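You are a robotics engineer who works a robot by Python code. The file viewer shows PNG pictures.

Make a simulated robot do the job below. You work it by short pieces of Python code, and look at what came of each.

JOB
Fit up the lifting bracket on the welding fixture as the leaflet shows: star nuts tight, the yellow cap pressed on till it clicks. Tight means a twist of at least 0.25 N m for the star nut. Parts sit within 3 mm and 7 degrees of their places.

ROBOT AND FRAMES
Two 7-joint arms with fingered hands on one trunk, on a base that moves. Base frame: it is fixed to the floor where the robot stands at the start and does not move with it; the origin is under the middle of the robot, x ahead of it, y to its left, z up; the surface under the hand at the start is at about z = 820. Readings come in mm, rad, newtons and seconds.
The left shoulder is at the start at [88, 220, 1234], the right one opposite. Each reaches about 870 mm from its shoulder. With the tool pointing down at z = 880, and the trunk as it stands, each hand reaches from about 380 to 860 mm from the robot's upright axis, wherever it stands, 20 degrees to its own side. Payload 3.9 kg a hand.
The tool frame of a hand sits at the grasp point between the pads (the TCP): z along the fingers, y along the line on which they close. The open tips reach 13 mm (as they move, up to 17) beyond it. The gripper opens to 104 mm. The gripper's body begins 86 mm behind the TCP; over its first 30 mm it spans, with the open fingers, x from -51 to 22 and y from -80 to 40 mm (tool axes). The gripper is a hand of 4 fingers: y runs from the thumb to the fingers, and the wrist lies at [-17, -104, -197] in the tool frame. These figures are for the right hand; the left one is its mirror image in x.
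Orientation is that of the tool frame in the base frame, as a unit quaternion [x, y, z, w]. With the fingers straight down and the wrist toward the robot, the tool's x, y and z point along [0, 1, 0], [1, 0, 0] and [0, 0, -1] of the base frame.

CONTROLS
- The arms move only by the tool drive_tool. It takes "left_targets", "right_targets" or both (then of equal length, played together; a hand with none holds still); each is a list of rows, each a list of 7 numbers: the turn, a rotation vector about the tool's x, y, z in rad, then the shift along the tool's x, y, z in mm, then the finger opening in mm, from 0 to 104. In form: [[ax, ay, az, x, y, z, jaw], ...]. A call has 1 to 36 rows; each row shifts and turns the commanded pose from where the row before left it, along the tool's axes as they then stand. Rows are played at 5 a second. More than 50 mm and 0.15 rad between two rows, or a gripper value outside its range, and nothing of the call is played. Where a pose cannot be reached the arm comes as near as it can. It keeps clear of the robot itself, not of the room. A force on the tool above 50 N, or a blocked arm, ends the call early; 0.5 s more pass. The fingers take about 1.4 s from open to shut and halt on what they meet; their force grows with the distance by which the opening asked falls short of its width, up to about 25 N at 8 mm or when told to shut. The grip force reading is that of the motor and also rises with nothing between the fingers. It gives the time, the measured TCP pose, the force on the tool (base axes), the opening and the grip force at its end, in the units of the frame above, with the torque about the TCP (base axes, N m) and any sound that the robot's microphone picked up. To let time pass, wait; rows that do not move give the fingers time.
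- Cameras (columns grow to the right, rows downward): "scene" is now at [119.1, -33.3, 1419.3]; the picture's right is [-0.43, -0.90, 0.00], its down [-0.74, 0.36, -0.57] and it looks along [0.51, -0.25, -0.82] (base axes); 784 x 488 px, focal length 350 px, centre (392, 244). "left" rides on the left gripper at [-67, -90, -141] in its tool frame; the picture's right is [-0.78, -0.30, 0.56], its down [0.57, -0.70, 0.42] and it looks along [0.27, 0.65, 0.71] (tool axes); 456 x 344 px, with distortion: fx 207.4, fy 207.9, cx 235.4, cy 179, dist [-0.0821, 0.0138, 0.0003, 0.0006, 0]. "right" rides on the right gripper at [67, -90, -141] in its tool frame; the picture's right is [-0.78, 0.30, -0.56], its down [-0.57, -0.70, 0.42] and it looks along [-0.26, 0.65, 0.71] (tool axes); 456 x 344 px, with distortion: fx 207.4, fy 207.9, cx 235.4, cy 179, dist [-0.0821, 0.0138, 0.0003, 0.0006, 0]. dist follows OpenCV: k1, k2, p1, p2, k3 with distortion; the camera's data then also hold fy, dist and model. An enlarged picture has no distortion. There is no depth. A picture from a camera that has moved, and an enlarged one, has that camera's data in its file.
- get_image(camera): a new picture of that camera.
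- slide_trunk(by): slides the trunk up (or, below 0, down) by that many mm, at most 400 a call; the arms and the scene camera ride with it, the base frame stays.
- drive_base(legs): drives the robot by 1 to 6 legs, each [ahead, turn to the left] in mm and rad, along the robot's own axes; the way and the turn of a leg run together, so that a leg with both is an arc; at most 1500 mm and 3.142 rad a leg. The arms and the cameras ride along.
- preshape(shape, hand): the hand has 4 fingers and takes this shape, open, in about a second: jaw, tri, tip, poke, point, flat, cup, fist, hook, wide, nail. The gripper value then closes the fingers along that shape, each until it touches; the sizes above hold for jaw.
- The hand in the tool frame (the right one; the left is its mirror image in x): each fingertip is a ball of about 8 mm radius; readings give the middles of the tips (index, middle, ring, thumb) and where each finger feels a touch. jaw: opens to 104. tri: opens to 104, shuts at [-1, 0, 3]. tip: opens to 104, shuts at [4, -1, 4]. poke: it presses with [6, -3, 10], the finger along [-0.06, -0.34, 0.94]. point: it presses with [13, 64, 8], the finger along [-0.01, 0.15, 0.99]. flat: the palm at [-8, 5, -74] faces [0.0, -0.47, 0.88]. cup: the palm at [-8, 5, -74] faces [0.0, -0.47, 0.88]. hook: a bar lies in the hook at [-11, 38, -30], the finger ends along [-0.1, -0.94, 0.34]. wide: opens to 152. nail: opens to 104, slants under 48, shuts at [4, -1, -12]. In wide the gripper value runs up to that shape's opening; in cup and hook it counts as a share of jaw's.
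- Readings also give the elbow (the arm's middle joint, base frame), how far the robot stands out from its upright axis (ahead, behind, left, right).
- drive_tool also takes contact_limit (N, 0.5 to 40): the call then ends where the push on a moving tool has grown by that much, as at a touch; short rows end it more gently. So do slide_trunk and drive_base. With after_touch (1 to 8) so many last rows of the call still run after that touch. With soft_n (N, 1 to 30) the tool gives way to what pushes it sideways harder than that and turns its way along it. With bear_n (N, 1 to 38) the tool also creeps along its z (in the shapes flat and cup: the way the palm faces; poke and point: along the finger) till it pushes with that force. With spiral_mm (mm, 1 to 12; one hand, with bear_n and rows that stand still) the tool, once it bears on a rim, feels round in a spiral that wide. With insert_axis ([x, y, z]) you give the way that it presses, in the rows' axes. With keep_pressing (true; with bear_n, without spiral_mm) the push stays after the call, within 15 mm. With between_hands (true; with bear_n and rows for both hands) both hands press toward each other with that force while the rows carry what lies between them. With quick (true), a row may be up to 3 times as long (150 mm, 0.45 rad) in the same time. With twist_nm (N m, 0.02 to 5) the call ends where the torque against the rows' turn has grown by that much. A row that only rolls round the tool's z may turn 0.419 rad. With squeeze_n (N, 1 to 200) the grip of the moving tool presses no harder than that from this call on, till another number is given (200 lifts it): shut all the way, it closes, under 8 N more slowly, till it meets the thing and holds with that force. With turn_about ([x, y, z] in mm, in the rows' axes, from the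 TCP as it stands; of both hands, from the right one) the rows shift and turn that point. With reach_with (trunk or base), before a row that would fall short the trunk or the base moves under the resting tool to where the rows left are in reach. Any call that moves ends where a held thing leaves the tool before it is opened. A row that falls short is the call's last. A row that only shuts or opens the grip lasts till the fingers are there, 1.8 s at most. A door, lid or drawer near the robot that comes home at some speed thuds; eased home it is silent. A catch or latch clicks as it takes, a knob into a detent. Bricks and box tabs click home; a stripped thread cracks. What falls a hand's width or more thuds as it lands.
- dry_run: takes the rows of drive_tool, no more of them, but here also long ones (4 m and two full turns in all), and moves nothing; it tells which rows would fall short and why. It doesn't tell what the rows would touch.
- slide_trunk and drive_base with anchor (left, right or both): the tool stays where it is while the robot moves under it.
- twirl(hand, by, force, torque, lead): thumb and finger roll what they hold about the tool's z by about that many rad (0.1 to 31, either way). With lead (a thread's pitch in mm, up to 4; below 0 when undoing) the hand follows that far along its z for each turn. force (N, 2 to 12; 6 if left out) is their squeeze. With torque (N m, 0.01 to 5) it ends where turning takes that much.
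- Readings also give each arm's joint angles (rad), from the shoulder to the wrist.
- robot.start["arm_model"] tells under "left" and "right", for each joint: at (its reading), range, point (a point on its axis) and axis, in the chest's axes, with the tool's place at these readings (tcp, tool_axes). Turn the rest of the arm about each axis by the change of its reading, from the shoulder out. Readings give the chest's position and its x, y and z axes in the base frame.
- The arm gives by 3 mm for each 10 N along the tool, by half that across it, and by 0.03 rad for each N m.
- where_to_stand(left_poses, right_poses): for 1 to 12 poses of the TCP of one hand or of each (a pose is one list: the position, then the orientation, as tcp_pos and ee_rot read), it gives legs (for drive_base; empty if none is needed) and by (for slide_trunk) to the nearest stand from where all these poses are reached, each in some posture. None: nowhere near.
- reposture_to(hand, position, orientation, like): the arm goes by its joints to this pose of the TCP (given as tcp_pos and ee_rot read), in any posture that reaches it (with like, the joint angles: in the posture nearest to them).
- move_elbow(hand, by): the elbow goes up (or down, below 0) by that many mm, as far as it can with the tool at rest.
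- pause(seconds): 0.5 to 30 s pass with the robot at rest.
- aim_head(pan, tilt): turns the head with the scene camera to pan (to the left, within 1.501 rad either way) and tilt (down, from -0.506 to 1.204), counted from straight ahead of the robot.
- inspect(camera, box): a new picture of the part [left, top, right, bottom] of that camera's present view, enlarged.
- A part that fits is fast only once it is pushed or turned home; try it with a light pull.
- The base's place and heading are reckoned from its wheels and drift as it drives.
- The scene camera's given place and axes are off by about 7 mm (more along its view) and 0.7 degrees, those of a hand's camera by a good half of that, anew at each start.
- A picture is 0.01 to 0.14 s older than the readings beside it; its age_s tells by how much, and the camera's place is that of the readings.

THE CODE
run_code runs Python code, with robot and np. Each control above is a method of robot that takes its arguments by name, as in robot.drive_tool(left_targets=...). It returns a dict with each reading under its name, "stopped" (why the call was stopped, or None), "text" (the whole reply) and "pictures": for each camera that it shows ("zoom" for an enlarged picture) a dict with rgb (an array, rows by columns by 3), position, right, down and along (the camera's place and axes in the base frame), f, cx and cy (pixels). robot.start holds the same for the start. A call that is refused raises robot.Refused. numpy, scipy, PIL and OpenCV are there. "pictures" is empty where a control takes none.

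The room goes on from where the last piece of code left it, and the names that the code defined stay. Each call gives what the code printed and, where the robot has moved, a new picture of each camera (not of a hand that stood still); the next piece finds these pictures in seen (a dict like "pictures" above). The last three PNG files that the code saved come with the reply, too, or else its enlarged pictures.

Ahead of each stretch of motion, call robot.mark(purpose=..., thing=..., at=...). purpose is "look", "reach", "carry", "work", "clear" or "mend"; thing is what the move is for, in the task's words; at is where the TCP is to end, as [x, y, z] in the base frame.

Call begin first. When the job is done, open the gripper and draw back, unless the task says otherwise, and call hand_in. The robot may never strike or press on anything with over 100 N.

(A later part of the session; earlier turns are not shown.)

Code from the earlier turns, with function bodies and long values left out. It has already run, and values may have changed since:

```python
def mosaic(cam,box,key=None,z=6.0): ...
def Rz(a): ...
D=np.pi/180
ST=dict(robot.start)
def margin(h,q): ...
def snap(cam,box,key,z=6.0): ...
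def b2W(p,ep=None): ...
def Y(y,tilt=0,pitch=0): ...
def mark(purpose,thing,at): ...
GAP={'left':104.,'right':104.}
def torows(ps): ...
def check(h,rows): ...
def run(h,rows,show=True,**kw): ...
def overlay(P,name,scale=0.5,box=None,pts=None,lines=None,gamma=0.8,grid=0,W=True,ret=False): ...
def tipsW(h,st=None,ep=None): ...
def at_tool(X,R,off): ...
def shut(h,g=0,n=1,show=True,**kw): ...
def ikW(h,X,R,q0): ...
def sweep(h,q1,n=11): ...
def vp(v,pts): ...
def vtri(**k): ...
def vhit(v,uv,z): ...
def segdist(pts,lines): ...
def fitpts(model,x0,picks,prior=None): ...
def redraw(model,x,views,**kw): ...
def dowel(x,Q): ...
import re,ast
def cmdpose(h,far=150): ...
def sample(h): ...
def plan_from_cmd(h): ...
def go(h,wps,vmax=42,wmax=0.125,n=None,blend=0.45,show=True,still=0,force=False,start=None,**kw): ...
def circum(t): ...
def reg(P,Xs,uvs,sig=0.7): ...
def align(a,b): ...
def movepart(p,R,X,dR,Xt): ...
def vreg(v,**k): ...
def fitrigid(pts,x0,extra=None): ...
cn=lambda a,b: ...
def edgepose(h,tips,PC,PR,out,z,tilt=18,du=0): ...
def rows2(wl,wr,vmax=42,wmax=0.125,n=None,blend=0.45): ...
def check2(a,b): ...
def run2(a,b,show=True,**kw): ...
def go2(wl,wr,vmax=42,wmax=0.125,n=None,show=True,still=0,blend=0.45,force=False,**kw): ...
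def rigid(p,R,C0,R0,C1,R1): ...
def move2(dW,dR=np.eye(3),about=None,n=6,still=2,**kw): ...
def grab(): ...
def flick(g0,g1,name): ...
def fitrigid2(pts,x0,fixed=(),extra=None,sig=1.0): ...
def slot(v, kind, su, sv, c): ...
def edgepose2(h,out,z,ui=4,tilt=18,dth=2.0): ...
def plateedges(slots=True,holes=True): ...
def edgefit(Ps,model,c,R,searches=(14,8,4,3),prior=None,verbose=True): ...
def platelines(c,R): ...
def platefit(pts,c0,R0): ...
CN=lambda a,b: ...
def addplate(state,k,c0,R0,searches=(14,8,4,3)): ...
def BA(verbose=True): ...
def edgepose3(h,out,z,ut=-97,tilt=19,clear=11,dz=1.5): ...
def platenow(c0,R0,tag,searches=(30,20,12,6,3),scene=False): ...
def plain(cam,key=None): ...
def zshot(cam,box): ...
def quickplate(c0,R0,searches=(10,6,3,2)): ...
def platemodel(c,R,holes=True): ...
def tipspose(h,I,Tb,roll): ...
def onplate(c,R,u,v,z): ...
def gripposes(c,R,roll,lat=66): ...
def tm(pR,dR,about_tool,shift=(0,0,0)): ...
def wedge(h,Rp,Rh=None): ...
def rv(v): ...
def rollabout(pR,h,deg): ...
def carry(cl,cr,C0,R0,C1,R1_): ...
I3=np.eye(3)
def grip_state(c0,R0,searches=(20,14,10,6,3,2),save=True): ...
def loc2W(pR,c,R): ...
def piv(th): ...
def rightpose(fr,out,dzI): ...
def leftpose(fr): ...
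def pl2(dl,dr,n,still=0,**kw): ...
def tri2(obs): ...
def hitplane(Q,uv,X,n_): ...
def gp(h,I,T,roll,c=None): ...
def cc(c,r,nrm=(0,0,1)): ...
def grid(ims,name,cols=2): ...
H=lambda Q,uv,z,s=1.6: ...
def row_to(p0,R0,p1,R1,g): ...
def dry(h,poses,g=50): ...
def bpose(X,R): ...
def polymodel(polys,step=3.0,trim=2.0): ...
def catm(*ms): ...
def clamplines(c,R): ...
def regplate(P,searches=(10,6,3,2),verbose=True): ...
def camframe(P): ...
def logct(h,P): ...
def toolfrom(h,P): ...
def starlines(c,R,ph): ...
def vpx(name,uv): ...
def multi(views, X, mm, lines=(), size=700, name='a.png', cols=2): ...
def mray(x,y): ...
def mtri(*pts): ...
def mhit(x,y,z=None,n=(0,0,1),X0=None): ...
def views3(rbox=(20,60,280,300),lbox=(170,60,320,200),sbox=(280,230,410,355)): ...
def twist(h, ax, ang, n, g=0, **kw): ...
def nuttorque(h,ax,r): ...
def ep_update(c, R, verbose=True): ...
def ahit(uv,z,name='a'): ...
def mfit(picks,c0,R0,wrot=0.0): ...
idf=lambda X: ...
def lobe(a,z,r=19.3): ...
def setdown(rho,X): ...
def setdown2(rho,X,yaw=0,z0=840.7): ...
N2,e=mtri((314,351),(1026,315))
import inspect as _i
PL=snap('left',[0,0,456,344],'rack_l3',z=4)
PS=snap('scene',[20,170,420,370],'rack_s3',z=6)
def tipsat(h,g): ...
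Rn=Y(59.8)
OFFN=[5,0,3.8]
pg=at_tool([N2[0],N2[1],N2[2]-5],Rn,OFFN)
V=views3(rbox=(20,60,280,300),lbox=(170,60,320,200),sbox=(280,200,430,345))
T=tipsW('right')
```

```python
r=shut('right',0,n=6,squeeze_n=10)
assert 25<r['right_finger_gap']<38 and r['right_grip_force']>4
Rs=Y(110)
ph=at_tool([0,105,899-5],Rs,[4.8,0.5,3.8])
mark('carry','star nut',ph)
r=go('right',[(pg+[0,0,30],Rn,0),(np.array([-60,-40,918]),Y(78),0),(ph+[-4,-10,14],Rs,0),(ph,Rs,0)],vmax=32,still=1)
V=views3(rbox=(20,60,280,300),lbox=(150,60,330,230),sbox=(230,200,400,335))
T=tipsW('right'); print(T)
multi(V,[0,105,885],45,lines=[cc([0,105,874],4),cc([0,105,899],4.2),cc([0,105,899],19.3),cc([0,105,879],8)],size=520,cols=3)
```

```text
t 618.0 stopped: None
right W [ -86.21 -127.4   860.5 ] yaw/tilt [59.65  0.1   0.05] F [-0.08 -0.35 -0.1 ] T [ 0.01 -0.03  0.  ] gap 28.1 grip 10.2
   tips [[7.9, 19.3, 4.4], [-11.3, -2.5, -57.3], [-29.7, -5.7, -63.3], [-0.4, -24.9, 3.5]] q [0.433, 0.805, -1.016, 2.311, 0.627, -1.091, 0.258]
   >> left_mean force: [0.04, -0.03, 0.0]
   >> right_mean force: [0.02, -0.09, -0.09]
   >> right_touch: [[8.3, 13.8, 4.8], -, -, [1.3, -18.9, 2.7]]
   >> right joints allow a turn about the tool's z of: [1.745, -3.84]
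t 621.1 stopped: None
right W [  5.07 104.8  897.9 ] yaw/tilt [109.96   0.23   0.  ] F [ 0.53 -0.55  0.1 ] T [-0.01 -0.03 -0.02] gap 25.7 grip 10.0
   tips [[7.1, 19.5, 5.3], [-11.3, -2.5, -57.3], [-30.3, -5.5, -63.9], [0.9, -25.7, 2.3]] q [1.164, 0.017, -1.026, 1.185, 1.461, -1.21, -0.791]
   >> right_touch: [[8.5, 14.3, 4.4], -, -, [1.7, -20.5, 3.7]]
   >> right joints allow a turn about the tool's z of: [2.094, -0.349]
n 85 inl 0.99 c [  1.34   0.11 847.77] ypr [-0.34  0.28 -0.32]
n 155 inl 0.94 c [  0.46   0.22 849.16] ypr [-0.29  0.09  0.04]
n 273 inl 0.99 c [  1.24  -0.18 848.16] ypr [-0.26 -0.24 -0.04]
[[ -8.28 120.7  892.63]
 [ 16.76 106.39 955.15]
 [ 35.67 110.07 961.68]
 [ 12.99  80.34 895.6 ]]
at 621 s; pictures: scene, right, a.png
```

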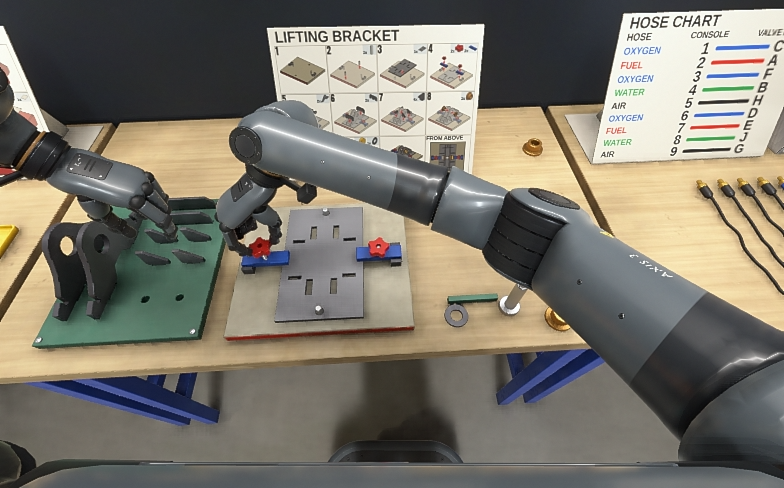

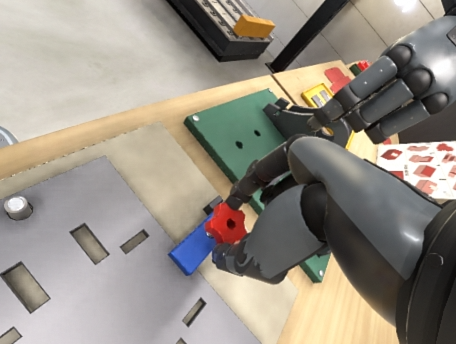

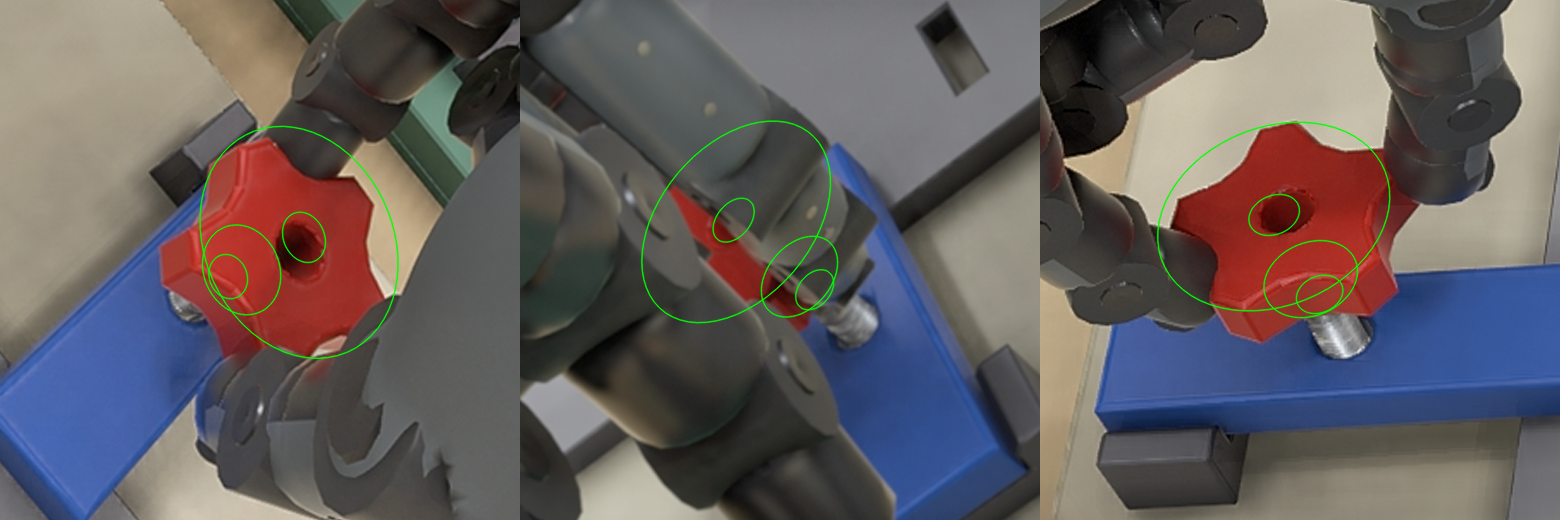

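```python
multi([V[0],V[2]],[0,105,892],30,size=800,cols=2)
print(ST['right_fingertips'])
```

```text
[[7.1, 19.5, 5.3], [-11.3, -2.5, -57.3], [-30.3, -5.5, -63.9], [0.9, -25.7, 2.3]]
at 621 s; pictures: a.png
```

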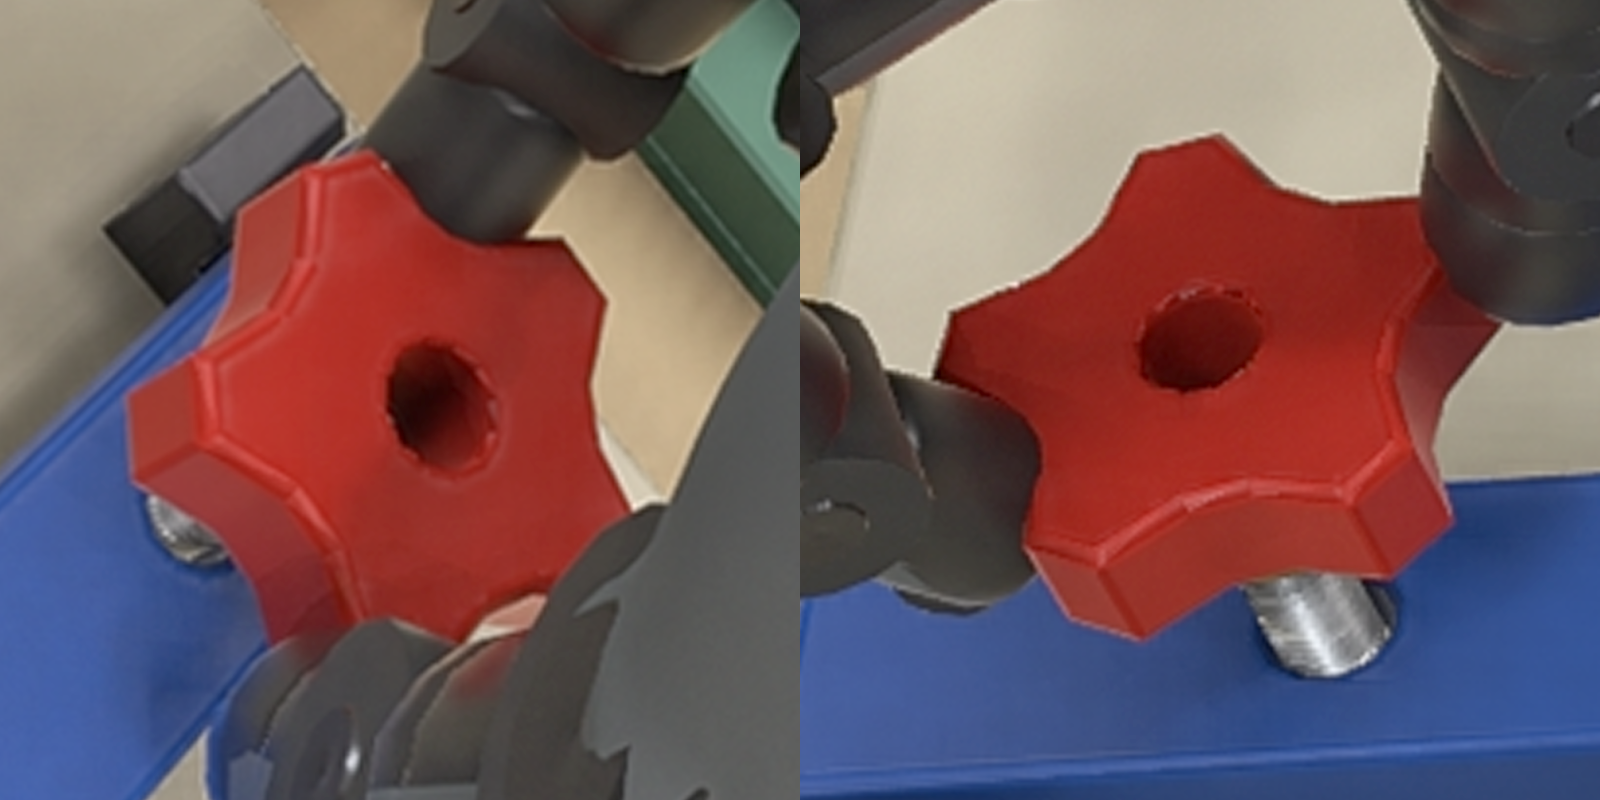

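```python
def L_(a,z=0,r=19.6): return [r*np.cos(a*D),r*np.sin(a*D),z]
pk=[(L_(145,-.5),(378,152)),(L_(168,-.5),(305,165)),(L_(96,-.5),(562,238)),(L_(73,-.5),(607,302)),(L_(217,-.8),(190,358)),(L_(240,-.8),(200,450)),(L_(217,-9),(127,395)),(L_(240,-9),(135,483)),([0,0,0],(443,408)),
(L_(24,-.5),(1140,153)),(L_(1,-.5),(1220,133)),(L_(73,-.5),(950,315)),(L_(145,-.8),(1027,540)),(L_(168,-.8),(1103,565)),(L_(217,-.8),(1350,505)),(L_(240,-.8),(1415,447)),(L_(145,-9),(1068,622)),(L_(168,-9),(1143,641)),(L_(217,-9),(1393,579)),(L_(240,-9),(1452,520)),([0,0,0],(1200,338))]
cn,Rn2=mfit(pk,np.array([0,105,899.]),I3)
print('axis',Rn2[:,2],'boss bottom',cn-20*Rn2[:,2])
print(mhit(1332,628,860.7))
```

```text
fit [  1.03 103.23 897.51] [1.75 0.36 0.69] res [0.15 1.09 1.24 0.5  0.74 0.65 1.36 0.87 0.6  1.19 0.95 1.02 0.36 1.07 0.99 0.54 1.55 0.88 1.32 1.03 0.66]
axis [ 0.01 -0.01  1.  ] boss bottom [  0.9  103.47 877.51]
[ -0.64 104.51 860.7 ]
at 621 s; pictures: none, as the robot has not moved
```

```python
p,R=cmdpose('right')[:2]
mark('carry','star nut',p+[-1.1,1.4,-13])
r=go('right',[(p+[-1.1,1.4,-1.5],R,0),(p+[-1.1,1.4,-16],R,0)],vmax=2.5,n=9,contact_limit=3)
V=views3(rbox=(20,60,280,300),lbox=None,sbox=(230,200,400,335))
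multi(V,[0,105,880],35,lines=[cc([0,105,885.5],4.2),cc([0,105,885.5],19.3)],size=700,cols=2)
print(cmdpose('right')[0]-p)
```

```text
t 622.5 stopped: stopped in row 5 (right hand): the force on the tool changed by as much as was asked; the commanded pose now lies on the row's line, as far along as the tool got
right W [  2.58 106.85 892.7 ] yaw/tilt [109.96   0.23   0.  ] F [-0.06 -0.13 -0.5 ] T [-0.07  0.04  0.01] gap 25.7 grip 10.1
   tips [[7.1, 19.5, 5.3], [-11.3, -2.5, -57.3], [-30.3, -5.5, -63.9], [0.9, -25.7, 2.3]] q [1.159, 0.007, -1.031, 1.175, 1.454, -1.201, -0.792]
   >> right_touch: [[8.4, 13.3, 3.9], -, -, [2.3, -20.0, 3.1]]
   >> right joints allow a turn about the tool's z of: [1.92, -0.349]
   >> stopped in row 5 (right hand): the force on the tool changed by as much as was asked; the commanded pose now lies on the row's line, as far along as the tool got
n 78 inl 0.99 c [  1.94   0.3  847.99] ypr [-0.27  0.31 -0.24]
n 272 inl 0.99 c [  1.2   -0.15 848.37] ypr [-0.25 -0.24 -0.04]
[-1.09  1.57 -3.  ]
at 623 s; pictures: scene, right, a.png
```

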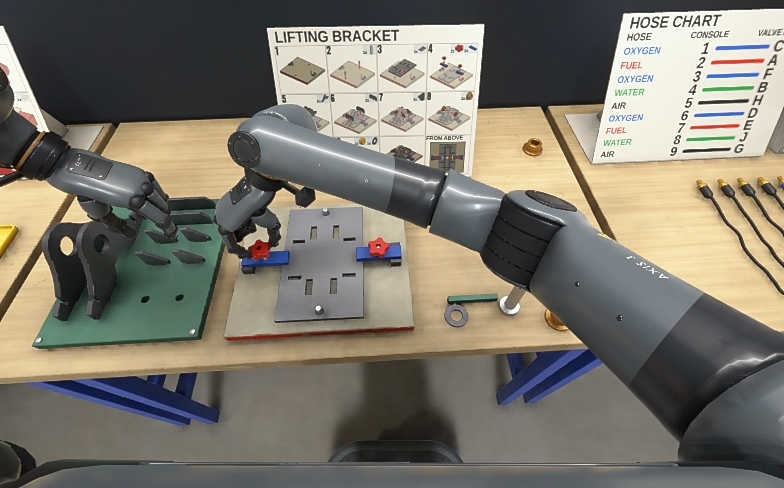

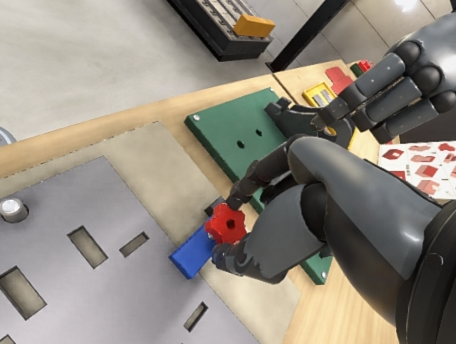

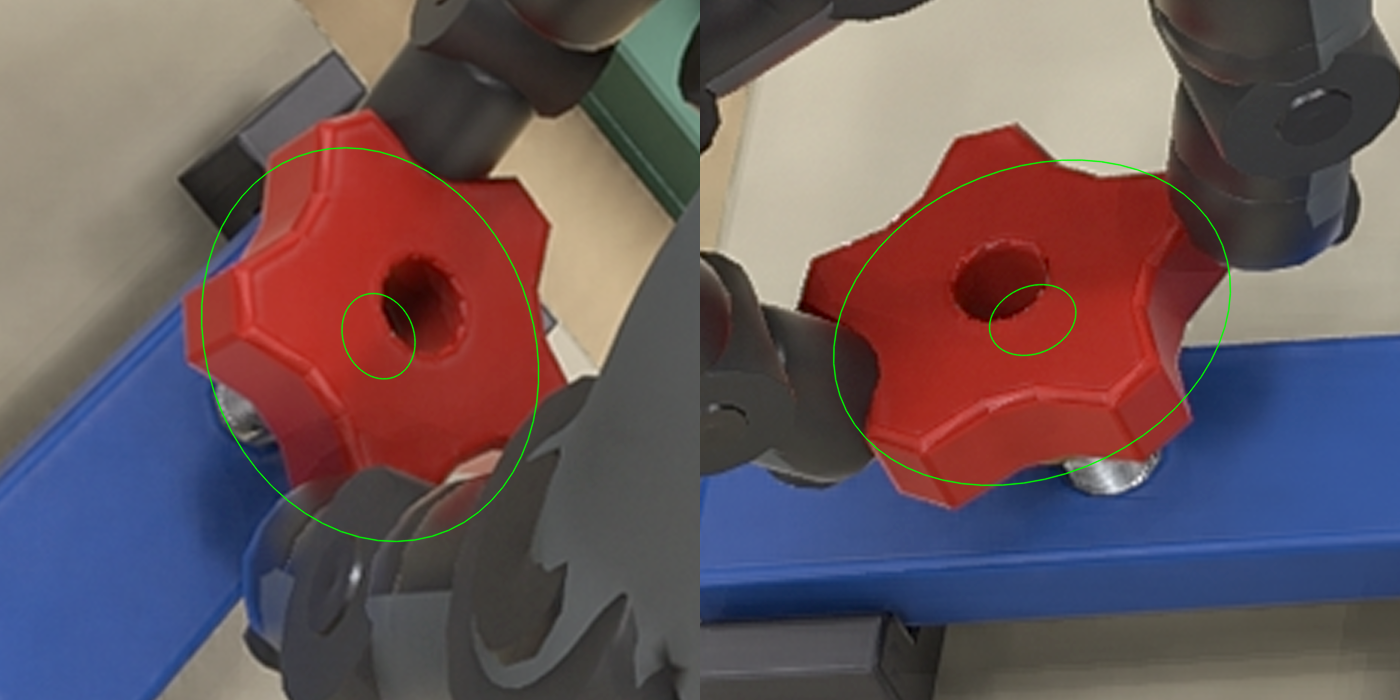

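```python
print(mtri((424,305),(1000,280)))
print(mhit(1112,457,860.7), mhit(252,405,860.7))
```

```text
(array([ -0.57, 105.6 , 893.61]), array([0.03, 0.03]))
[ -0.58 104.58 860.7 ] [  0.28 103.78 860.7 ]
at 623 s; pictures: none, as the robot has not moved
```

```python
p,R=cmdpose('right')[:2]
r=go('right',[(p+[0.3,-0.8,-1.0],R,0),(p+[0.3,-0.8,-13],R,0)],vmax=2.5,n=8,contact_limit=5)
V=views3(rbox=(20,60,280,300),lbox=None,sbox=(230,200,400,335))
multi(V,[0,105,880],35,lines=[cc([0,105,885.5],4.2),cc([0,105,885.5],19.3)],size=700,cols=2)
print(cmdpose('right')[0]-p)
```

```text
t 624.7 stopped: stopped in row 8 (right hand): the force on the tool changed by as much as was asked; the commanded pose now lies on the row's line, as far along as the tool got
right W [  2.29 107.59 884.9 ] yaw/tilt [109.96   0.11   0.  ] F [-0.06 -0.13  2.  ] T [-0.    0.01 -0.01] gap 25.4 grip 10.2
   tips [[8.7, 19.2, 3.7], [-11.3, -2.5, -57.3], [-30.7, -3.9, -63.7], [-0.3, -25.7, 3.1]] q [1.15, 0.0, -1.037, 1.162, 1.449, -1.194, -0.805]
   >> right_touch: [[8.7, 14.2, 4.0], -, -, [0.6, -20.0, 2.9]]
   >> right joints allow a turn about the tool's z of: [1.92, -0.349]
   >> stopped in row 8 (right hand): the force on the tool changed by as much as was asked; the commanded pose now lies on the row's line, as far along as the tool got
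n 77 inl 0.99 c [  0.27   1.12 848.15] ypr [-0.28  0.13 -0.32]
n 269 inl 0.99 c [  1.07  -0.15 848.36] ypr [-0.25 -0.25 -0.04]
[ 0.68 -0.91 -9.  ]
at 625 s; pictures: scene, right, a.png
```

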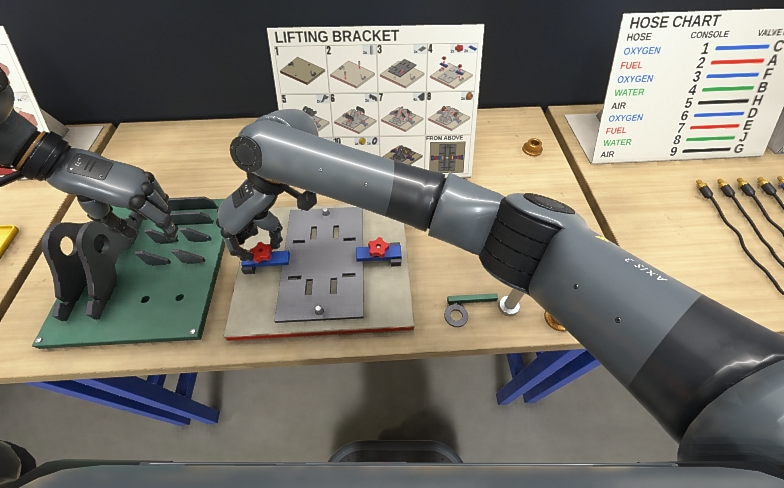

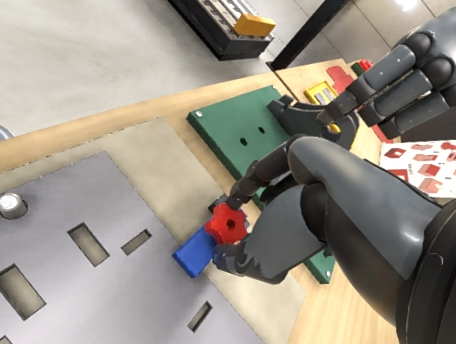

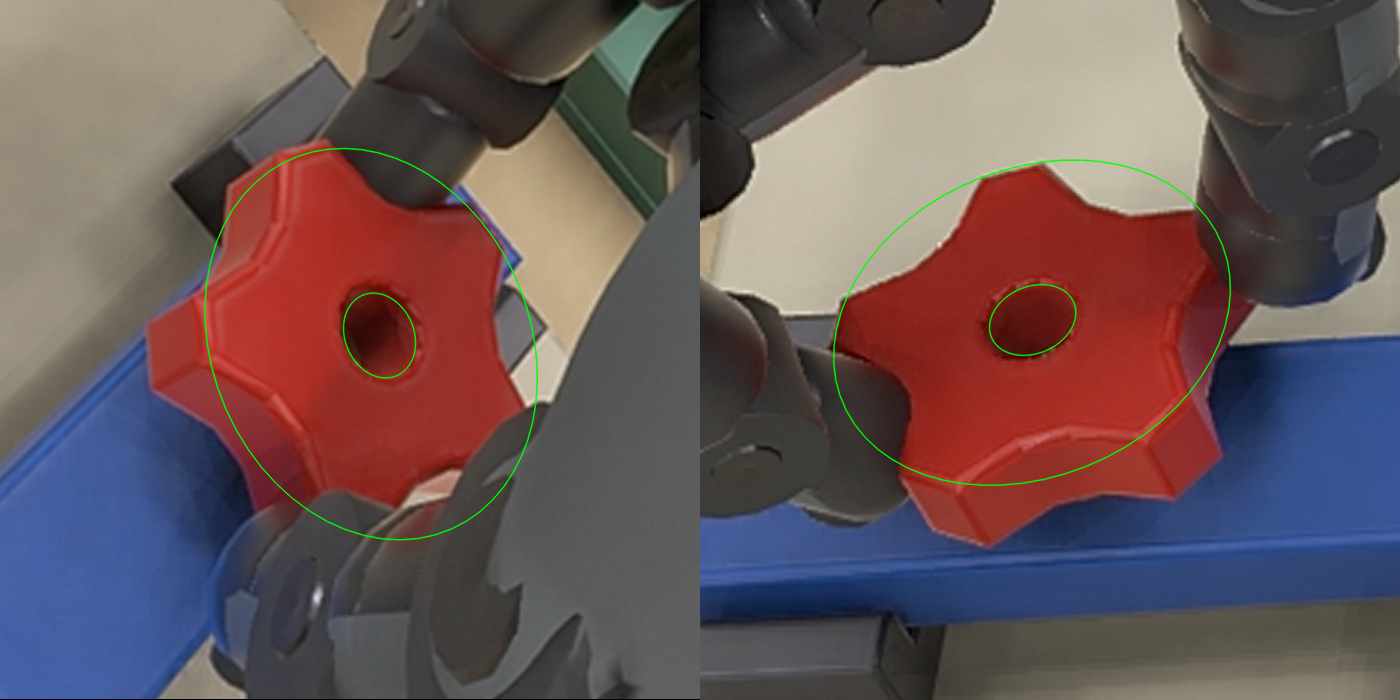

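```python
p,R=cmdpose('right')[:2]
AX=p+R@np.array([5,-0.3,0]); print('axis cmd',AX)
mark('work','star nut',p)
r=twist('right',AX,60*D,8,g=0,twist_nm=0.25)
p,R=cmdpose('right')[:2]
it=np.array(ST['right_fingertips'][0]); X=p+R@it; a0=np.arctan2(X[1]-AX[1],X[0]-AX[0]); print('index at',a0/D,np.linalg.norm((X-AX)[:2]),X[2])
V=views3(rbox=(20,60,280,300),lbox=None,sbox=(230,200,400,335))
multi(V,[0,105,880],35,lines=[cc([0,105,885.3],4.2),cc([0,105,885.3],19.3)],size=700,cols=2)
```

```text
axis cmd [ -0.31 104.55 885.11]
t 626.7 stopped: None
right W [  3.03 102.31 885.  ] yaw/tilt [49.81 -0.04 -0.16] F [-1.46  0.73 -0.7 ] T [0.01 0.01 0.  ] gap 27.7 grip 4.1
   tips [[8.7, 19.2, 3.7], [-11.3, -2.5, -57.3], [-30.2, -3.3, -63.6], [-0.3, -25.7, 3.1]] q [0.908, 0.082, -1.173, 1.56, 0.517, -1.161, 0.604]
   >> right_touch: [[7.0, 13.6, 3.6], -, -, [1.8, -19.9, 2.9]]
   >> right joints allow a turn about the tool's z of: [0.873, -1.396]
index at 61.15826333262346 19.348253954393794 881.0427365054795
n 34 inl 0.94 c [  0.24  -0.39 845.7 ] ypr [-0.24 -1.79  5.57]
n 168 inl 0.98 c [  1.29  -0.28 848.31] ypr [-0.24 -0.25  0.09]
at 627 s; pictures: scene, right, a.png
```

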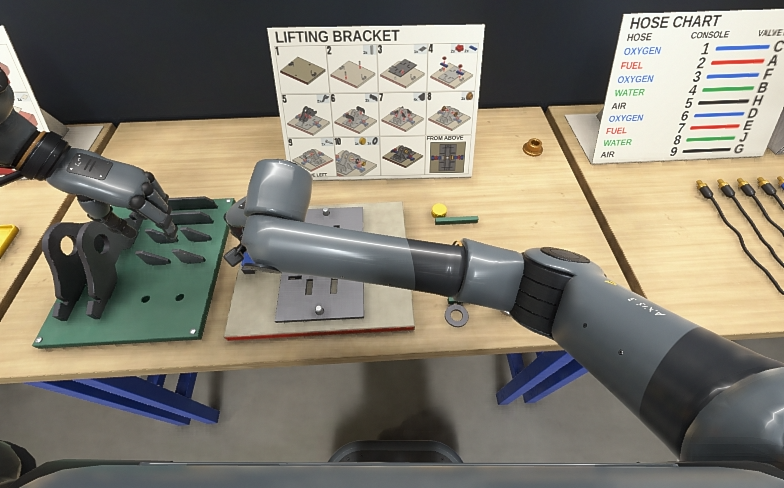

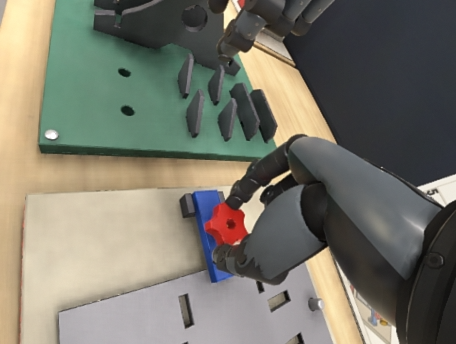

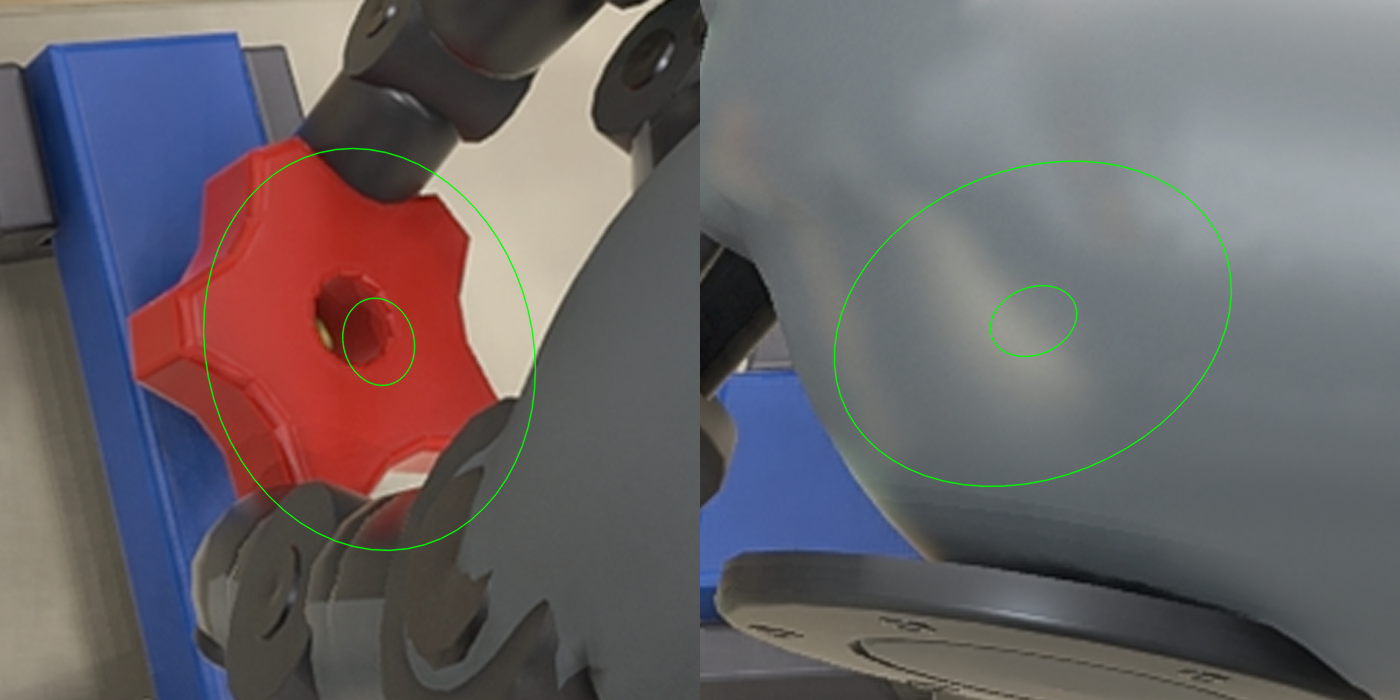

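```python
PRr=snap('right',[0,0,456,344],'rack_r3',z=4); f,dR,fi=regplate(PRr); RV3=[(PRr,f,fi)]
f,dR,fi=regplate(PL); RV3.append((PL,f,fi))
f,dR,fi=regplate(PS); RV3.append((PS,f,fi))
IT=np.array([9.8,32.3,4.3])   # index tip at gap 50
def crankrows(a0,a1,z0,z1,n,r=23.3,g=50,first=None):
    p,R=cmdpose('right')[:2]; ps=[(p,R,GAP['right'])]+(first or [])
    for k in range(1,n+1):
        a=a0+(a1-a0)*k/n; X=np.array([AX[0]+r*np.cos(a),AX[1]+r*np.sin(a),z0+(z1-z0)*k/n]); ps.append((X-R@IT,R,g))
    return torows(ps)
p,R=cmdpose('right')[:2]
X0=np.array([AX[0]+23.3*np.cos(a0),AX[1]+23.3*np.sin(a0),881.3]); p0=X0-R@IT; print(p0-p)
first=[(p,R,50),(p+0.3*(p0-p),R,50),(p+0.7*(p0-p),R,50),(p0,R,50)]
a1=a0-32*24*D
rows=crankrows(a0,a1,881.3,878.7,32,first=first)
print(check('right',rows)[0])
mark('work','star nut',p0)
r=run('right',rows)
def nutlook():
    P_=snap('right',[0,60,330,344],'v_right',z=3); f,dR,fi=regplate(P_); v=[(P_,f,fi)]
    P_=snap('left',[150,60,330,230],'v_left',z=6); f,dR,fi=regplate(P_); v.append((P_,f,fi))
    return v
V=nutlook()
multi(V,[0,105,878],35,lines=[cc([0,105,882.6],4.2),cc([0,105,882.6],19.3)],size=700,cols=2)
```

```text
n 110 inl 0.98 c [  1.41  -0.78 849.05] ypr [-0.26 -0.09  0.24]
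n 178 inl 0.88 c [ -0.1    1.07 849.58] ypr [-0.59  0.36  0.02]
n 272 inl 0.99 c [  1.16  -0.12 848.31] ypr [-0.25 -0.23 -0.04]
[-5.69 -7.27  0.91]
True
t 635.4 stopped: None
right W [  9.54  77.81 883.8 ] yaw/tilt [50.06 -0.06  0.1 ] F [0.33 1.09 0.3 ] T [ 0.01 -0.03  0.03] gap 52.7 grip 0.0
   tips [[9.5, 32.8, 5.4], [-10.9, -4.3, -45.9], [-30.8, -7.1, -53.7], [0.4, -33.5, 3.6]] q [0.885, 0.145, -1.157, 1.613, 0.536, -1.157, 0.571]
   >> right_touch: [[10.1, 26.5, 4.9], -, -, -]
   >> right joints allow a turn about the tool's z of: [1.047, -1.571]
n 116 inl 0.97 c [  1.07  -0.2  848.65] ypr [-0.23 -0.04 -0.02]
n 172 inl 0.94 c [  0.44   0.5  849.02] ypr [-0.3   0.17  0.  ]
at 635 s; pictures: scene, right, a.png
```

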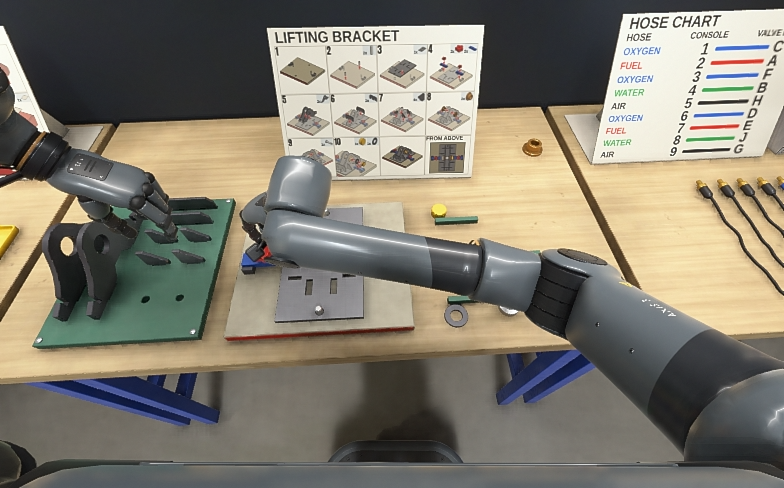

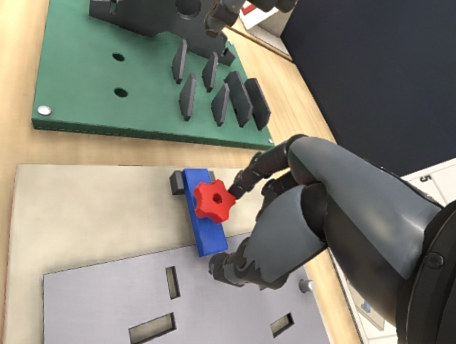

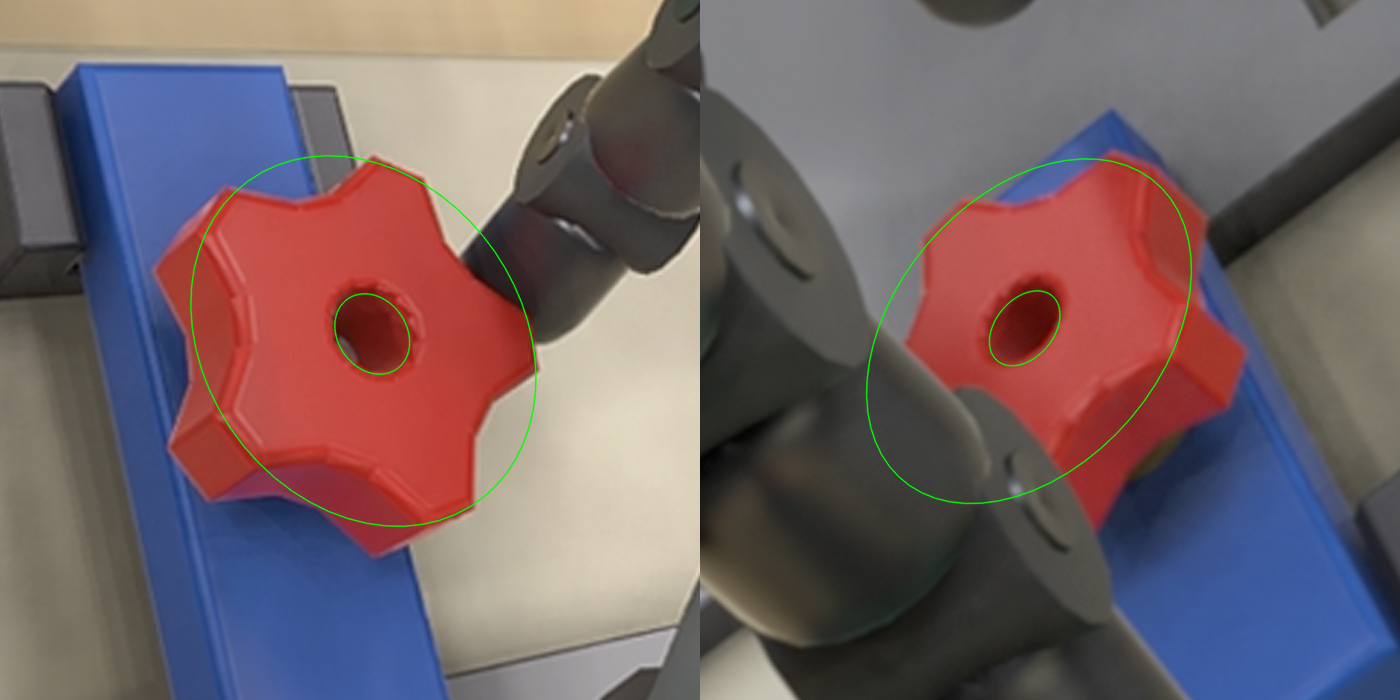

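```python
print(mtri((377,331),(1025,318)))
a2=a1-21*24*D
r=run('right',crankrows(a1,a2,878.7,877.2,21,r=23.0),show=False)
print(r['right_force'],r['stopped'])
a3=a2-12*15*D
if not r['stopped']: r=run('right',crankrows(a2,a3,877.2,876.6,12,r=22.6),contact_limit=6)
p,R=cmdpose('right')[:2]; X=p+R@IT; print('index angle',np.arctan2(X[1]-AX[1],X[0]-AX[0])/D)
V=nutlook()
multi(V,[0,105,878],35,lines=[cc([0,105,880.7],4.2),cc([0,105,880.7],19.3)],size=700,cols=2)
```

```text
(array([ -0.57, 104.87, 883.76]), array([0.29, 0.29]))
[-1.3, -3.3, 1.4] None
t 643.5 stopped: None
right W [  1.16  91.84 881.  ] yaw/tilt [50.06  0.04  0.16] F [-1.55  2.08  0.6 ] T [ 0.01 -0.01  0.06] gap 52.0 grip 0.1
   tips [[10.5, 32.7, 5.4], [-10.9, -4.3, -45.9], [-30.8, -7.1, -53.7], [0.4, -33.5, 3.6]] q [0.89, 0.113, -1.175, 1.595, 0.518, -1.161, 0.595]
   >> right_touch: [[6.2, 28.0, 5.1], -, -, -]
   >> right joints allow a turn about the tool's z of: [0.873, -1.571]
index angle 48.12625319825436
n 112 inl 1.00 c [  0.46   0.3  848.44] ypr [-0.25  0.05  0.18]
n 164 inl 0.91 c [  0.44   0.15 848.94] ypr [-0.29  0.14  0.02]
at 644 s; pictures: scene, right, a.png
```

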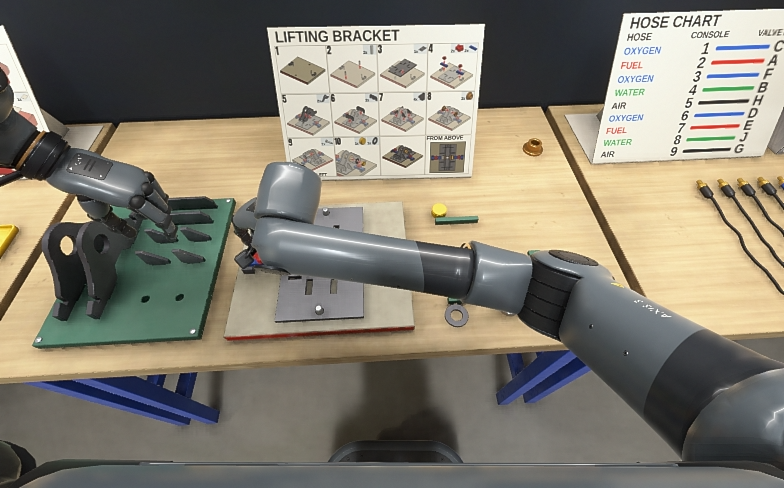

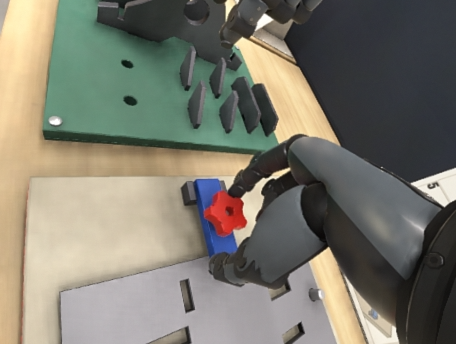

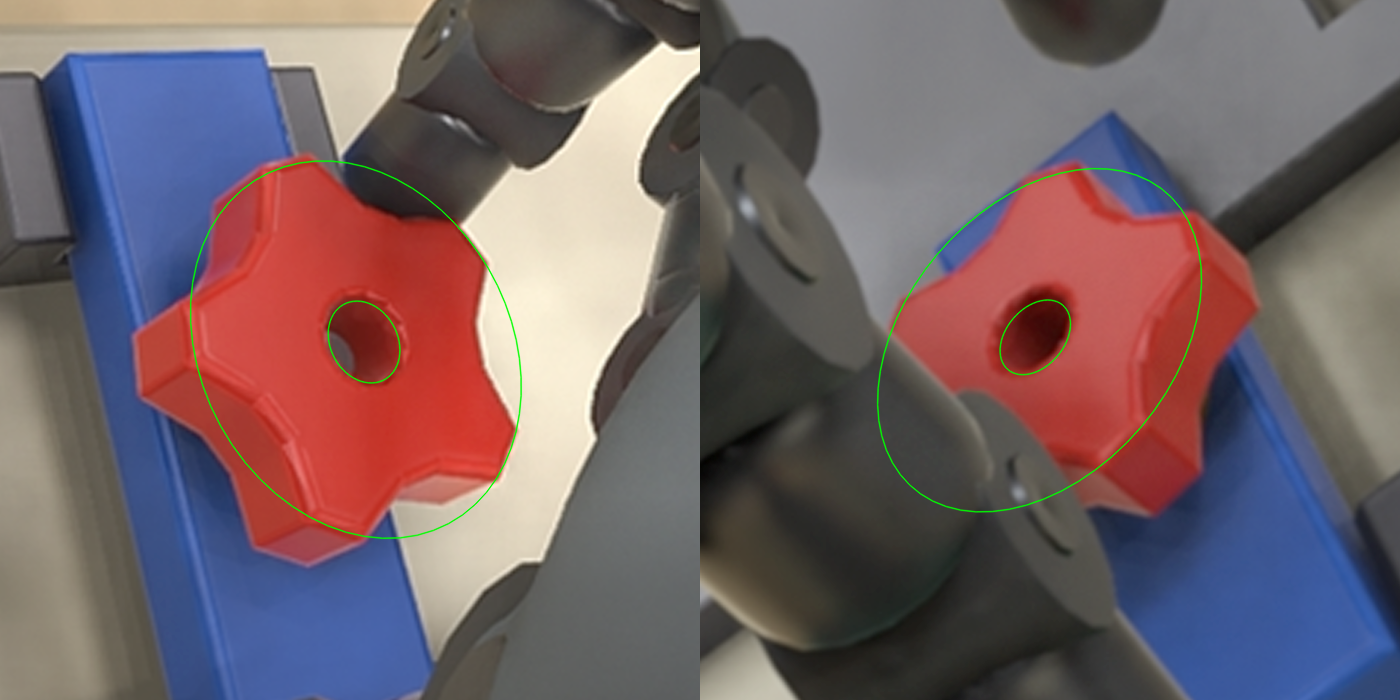

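```python
print(mtri((366,335),(1033,330)))
p,R=cmdpose('right')[:2]
pc=at_tool([AX[0],AX[1],881.3-5],R,[5,-0.3,4.0])
mark('work','star nut',pc)
r=go('right',[(pc,R,44)],n=3,show=False)
r=shut('right',0,n=5,squeeze_n=25)
print('torque',nuttorque('right',(0,105),r))
r=twist('right',AX,62*D,18,twist_nm=0.35)
print('torque',nuttorque('right',(0,105),r))
V=nutlook()
multi(V,[0,105,878],35,lines=[cc([0,105,880.7],4.2),cc([0,105,880.7],19.3)],size=700,cols=2)
```

```text
(array([ -0.54, 105.33, 881.99]), array([0.02, 0.02]))
t 647.0 stopped: None
right W [  3.78 101.2  880.1 ] yaw/tilt [49.91 -0.06  0.1 ] F [-2.2   0.44  0.7 ] T [ 0.03  0.01 -0.02] gap 27.9 grip 11.1
   tips [[9.4, 20.6, 4.1], [-11.8, -3.1, -55.9], [-30.1, -6.4, -63.0], [-0.9, -25.0, 2.5]] q [0.904, 0.08, -1.178, 1.548, 0.517, -1.148, 0.597]
   >> left_mean force: [0.02, 0.12, 0.04]
   >> right_mean force: [-0.54, 0.14, -0.06]
   >> right_touch: [[7.5, 15.2, 3.8], -, -, [1.4, -19.4, 3.5]]
   >> right joints allow a turn about the tool's z of: [0.873, -1.396]
torque -0.02234249930826992
t 651.1 stopped: None
right W [ -2.18  99.99 880.1 ] yaw/tilt [-11.62  -0.05   0.16] F [ 0.69  4.34 -0.4 ] T [-0.03 -0.01  0.04] gap 27.6 grip 21.2
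   tips [[9.4, 20.6, 4.1], [-11.1, -1.6, -57.5], [-29.4, -4.2, -64.3], [-0.5, -24.6, 2.3]] q [1.101, -0.129, -1.374, 1.339, 0.396, -1.672, 1.778]
   >> right_touch: [[7.5, 16.0, 4.4], -, -, [0.6, -19.4, 3.6]]
   >> right joints allow a turn about the tool's z of: [0.175, -2.618]
torque 0.034009522680082574
n 133 inl 0.95 c [  0.26  -1.22 849.91] ypr [-0.2  -0.07  0.08]
n 145 inl 0.97 c [  0.31  -0.   849.05] ypr [-0.29  0.15  0.  ]
at 651 s; pictures: scene, right, a.png
```

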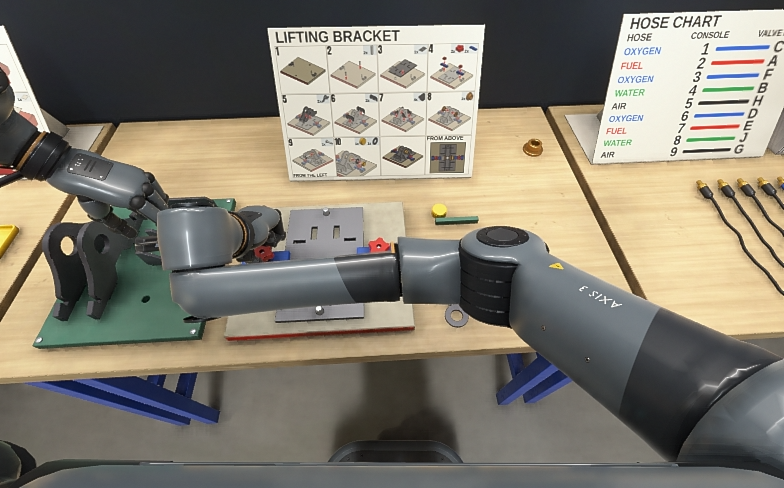

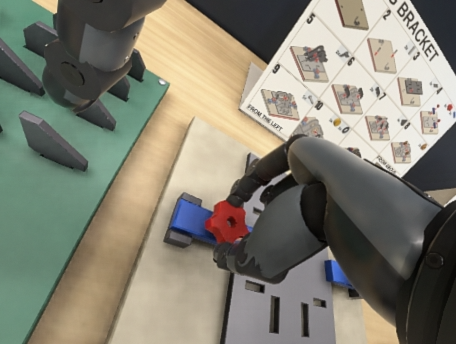

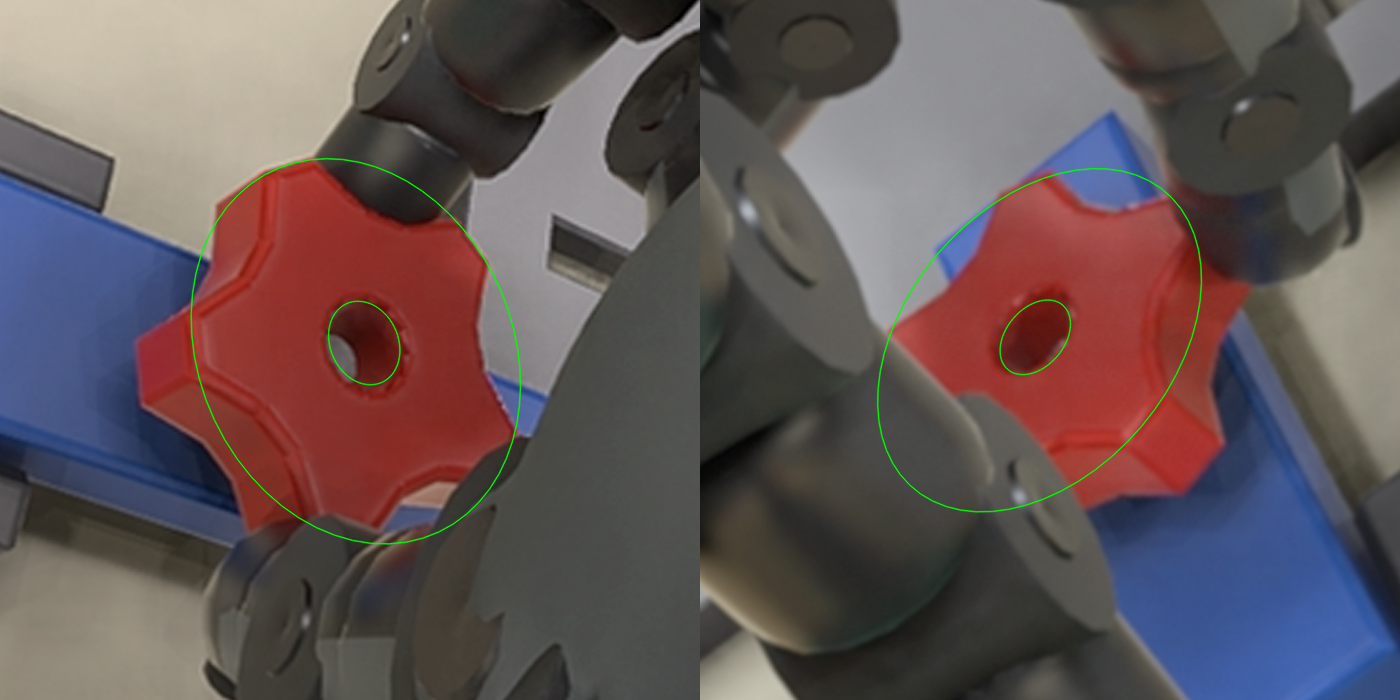

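```python
def backstroke(ang,g=50,n=None):
    p,R=cmdpose('right')[:2]; ax=np.array([AX[0],AX[1],p[2]]); n=n or int(np.ceil(ang/0.145))
    ps=[(p,R,GAP['right']),(p,R,g)]+[(ax+Rz(ang*k/n)@(p-ax),Rz(ang*k/n)@R,g) for k in range(1,n+1)]
    return torows(ps)
rows=backstroke(144*D); ok,t=check('right',rows); print(t)
if ok:
    r=run('right',rows,show=False)
    r=shut('right',0,n=5,squeeze_n=25)
    print('torque',nuttorque('right',(0,105),r))
    r=twist('right',AX,144*D,32,twist_nm=0.35)
    print('torque',nuttorque('right',(0,105),r))
    V=nutlook()
    multi(V,[0,105,878],35,lines=[cc([0,105,880.7],4.2),cc([0,105,880.7],19.3)],size=700,cols=2)
```

```text
every row is in reach
right fingertips at the last pose, as now bent (base frame): [[509.0, -114.0, 876.0], [536.0, -127.0, 937.0], [554.0, -122.0, 945.0], [534.0, -153.0, 877.0]]
t 658.5 stopped: None
right W [  3.93 106.4  878.8 ] yaw/tilt [131.72  -0.07   0.25] F [-2.67 -1.13  0.4 ] T [-0.    0.03 -0.01] gap 24.7 grip 24.8
   tips [[9.2, 20.1, 3.7], [-10.6, -3.7, -53.8], [-29.5, -7.5, -61.9], [-2.1, -23.2, 2.2]] q [1.445, -0.145, -1.246, 0.71, 1.974, -1.285, -1.377]
   >> left_mean force: [-0.26, 0.19, 0.02]
   >> right_mean force: [-1.6, 0.0, 0.15]
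   >> right_touch: [[7.4, 16.0, 3.3], -, -, [-0.9, -18.7, 2.1]]
   >> right joints allow a turn about the tool's z of: [0.698, 0.0]
torque -0.01015920715026256
t 665.4 stopped: None
right W [ -2.46 100.42 878.7 ] yaw/tilt [-12.04   0.22   0.4 ] F [2.46 2.23 0.1 ] T [ 0.03 -0.02  0.02] gap 27.5 grip 16.6
   tips [[9.2, 20.1, 3.7], [-10.7, -2.5, -57.7], [-30.0, -4.2, -65.0], [0.1, -24.5, 2.6]] q [1.527, -0.042, -1.667, 1.429, 0.881, -1.471, 2.089]
   >> right_touch: [[6.9, 15.8, 3.8], -, -, [0.5, -17.7, 3.1]]
   >> right joints allow a turn about the tool's z of: [0.349, -1.396]
torque 0.025817604753151032
n 134 inl 0.91 c [  1.26  -0.69 848.33] ypr [-0.39 -0.13  0.11]
n 147 inl 0.96 c [  0.48  -0.13 848.98] ypr [-0.3   0.13  0.03]
at 665 s; pictures: scene, a.png
```

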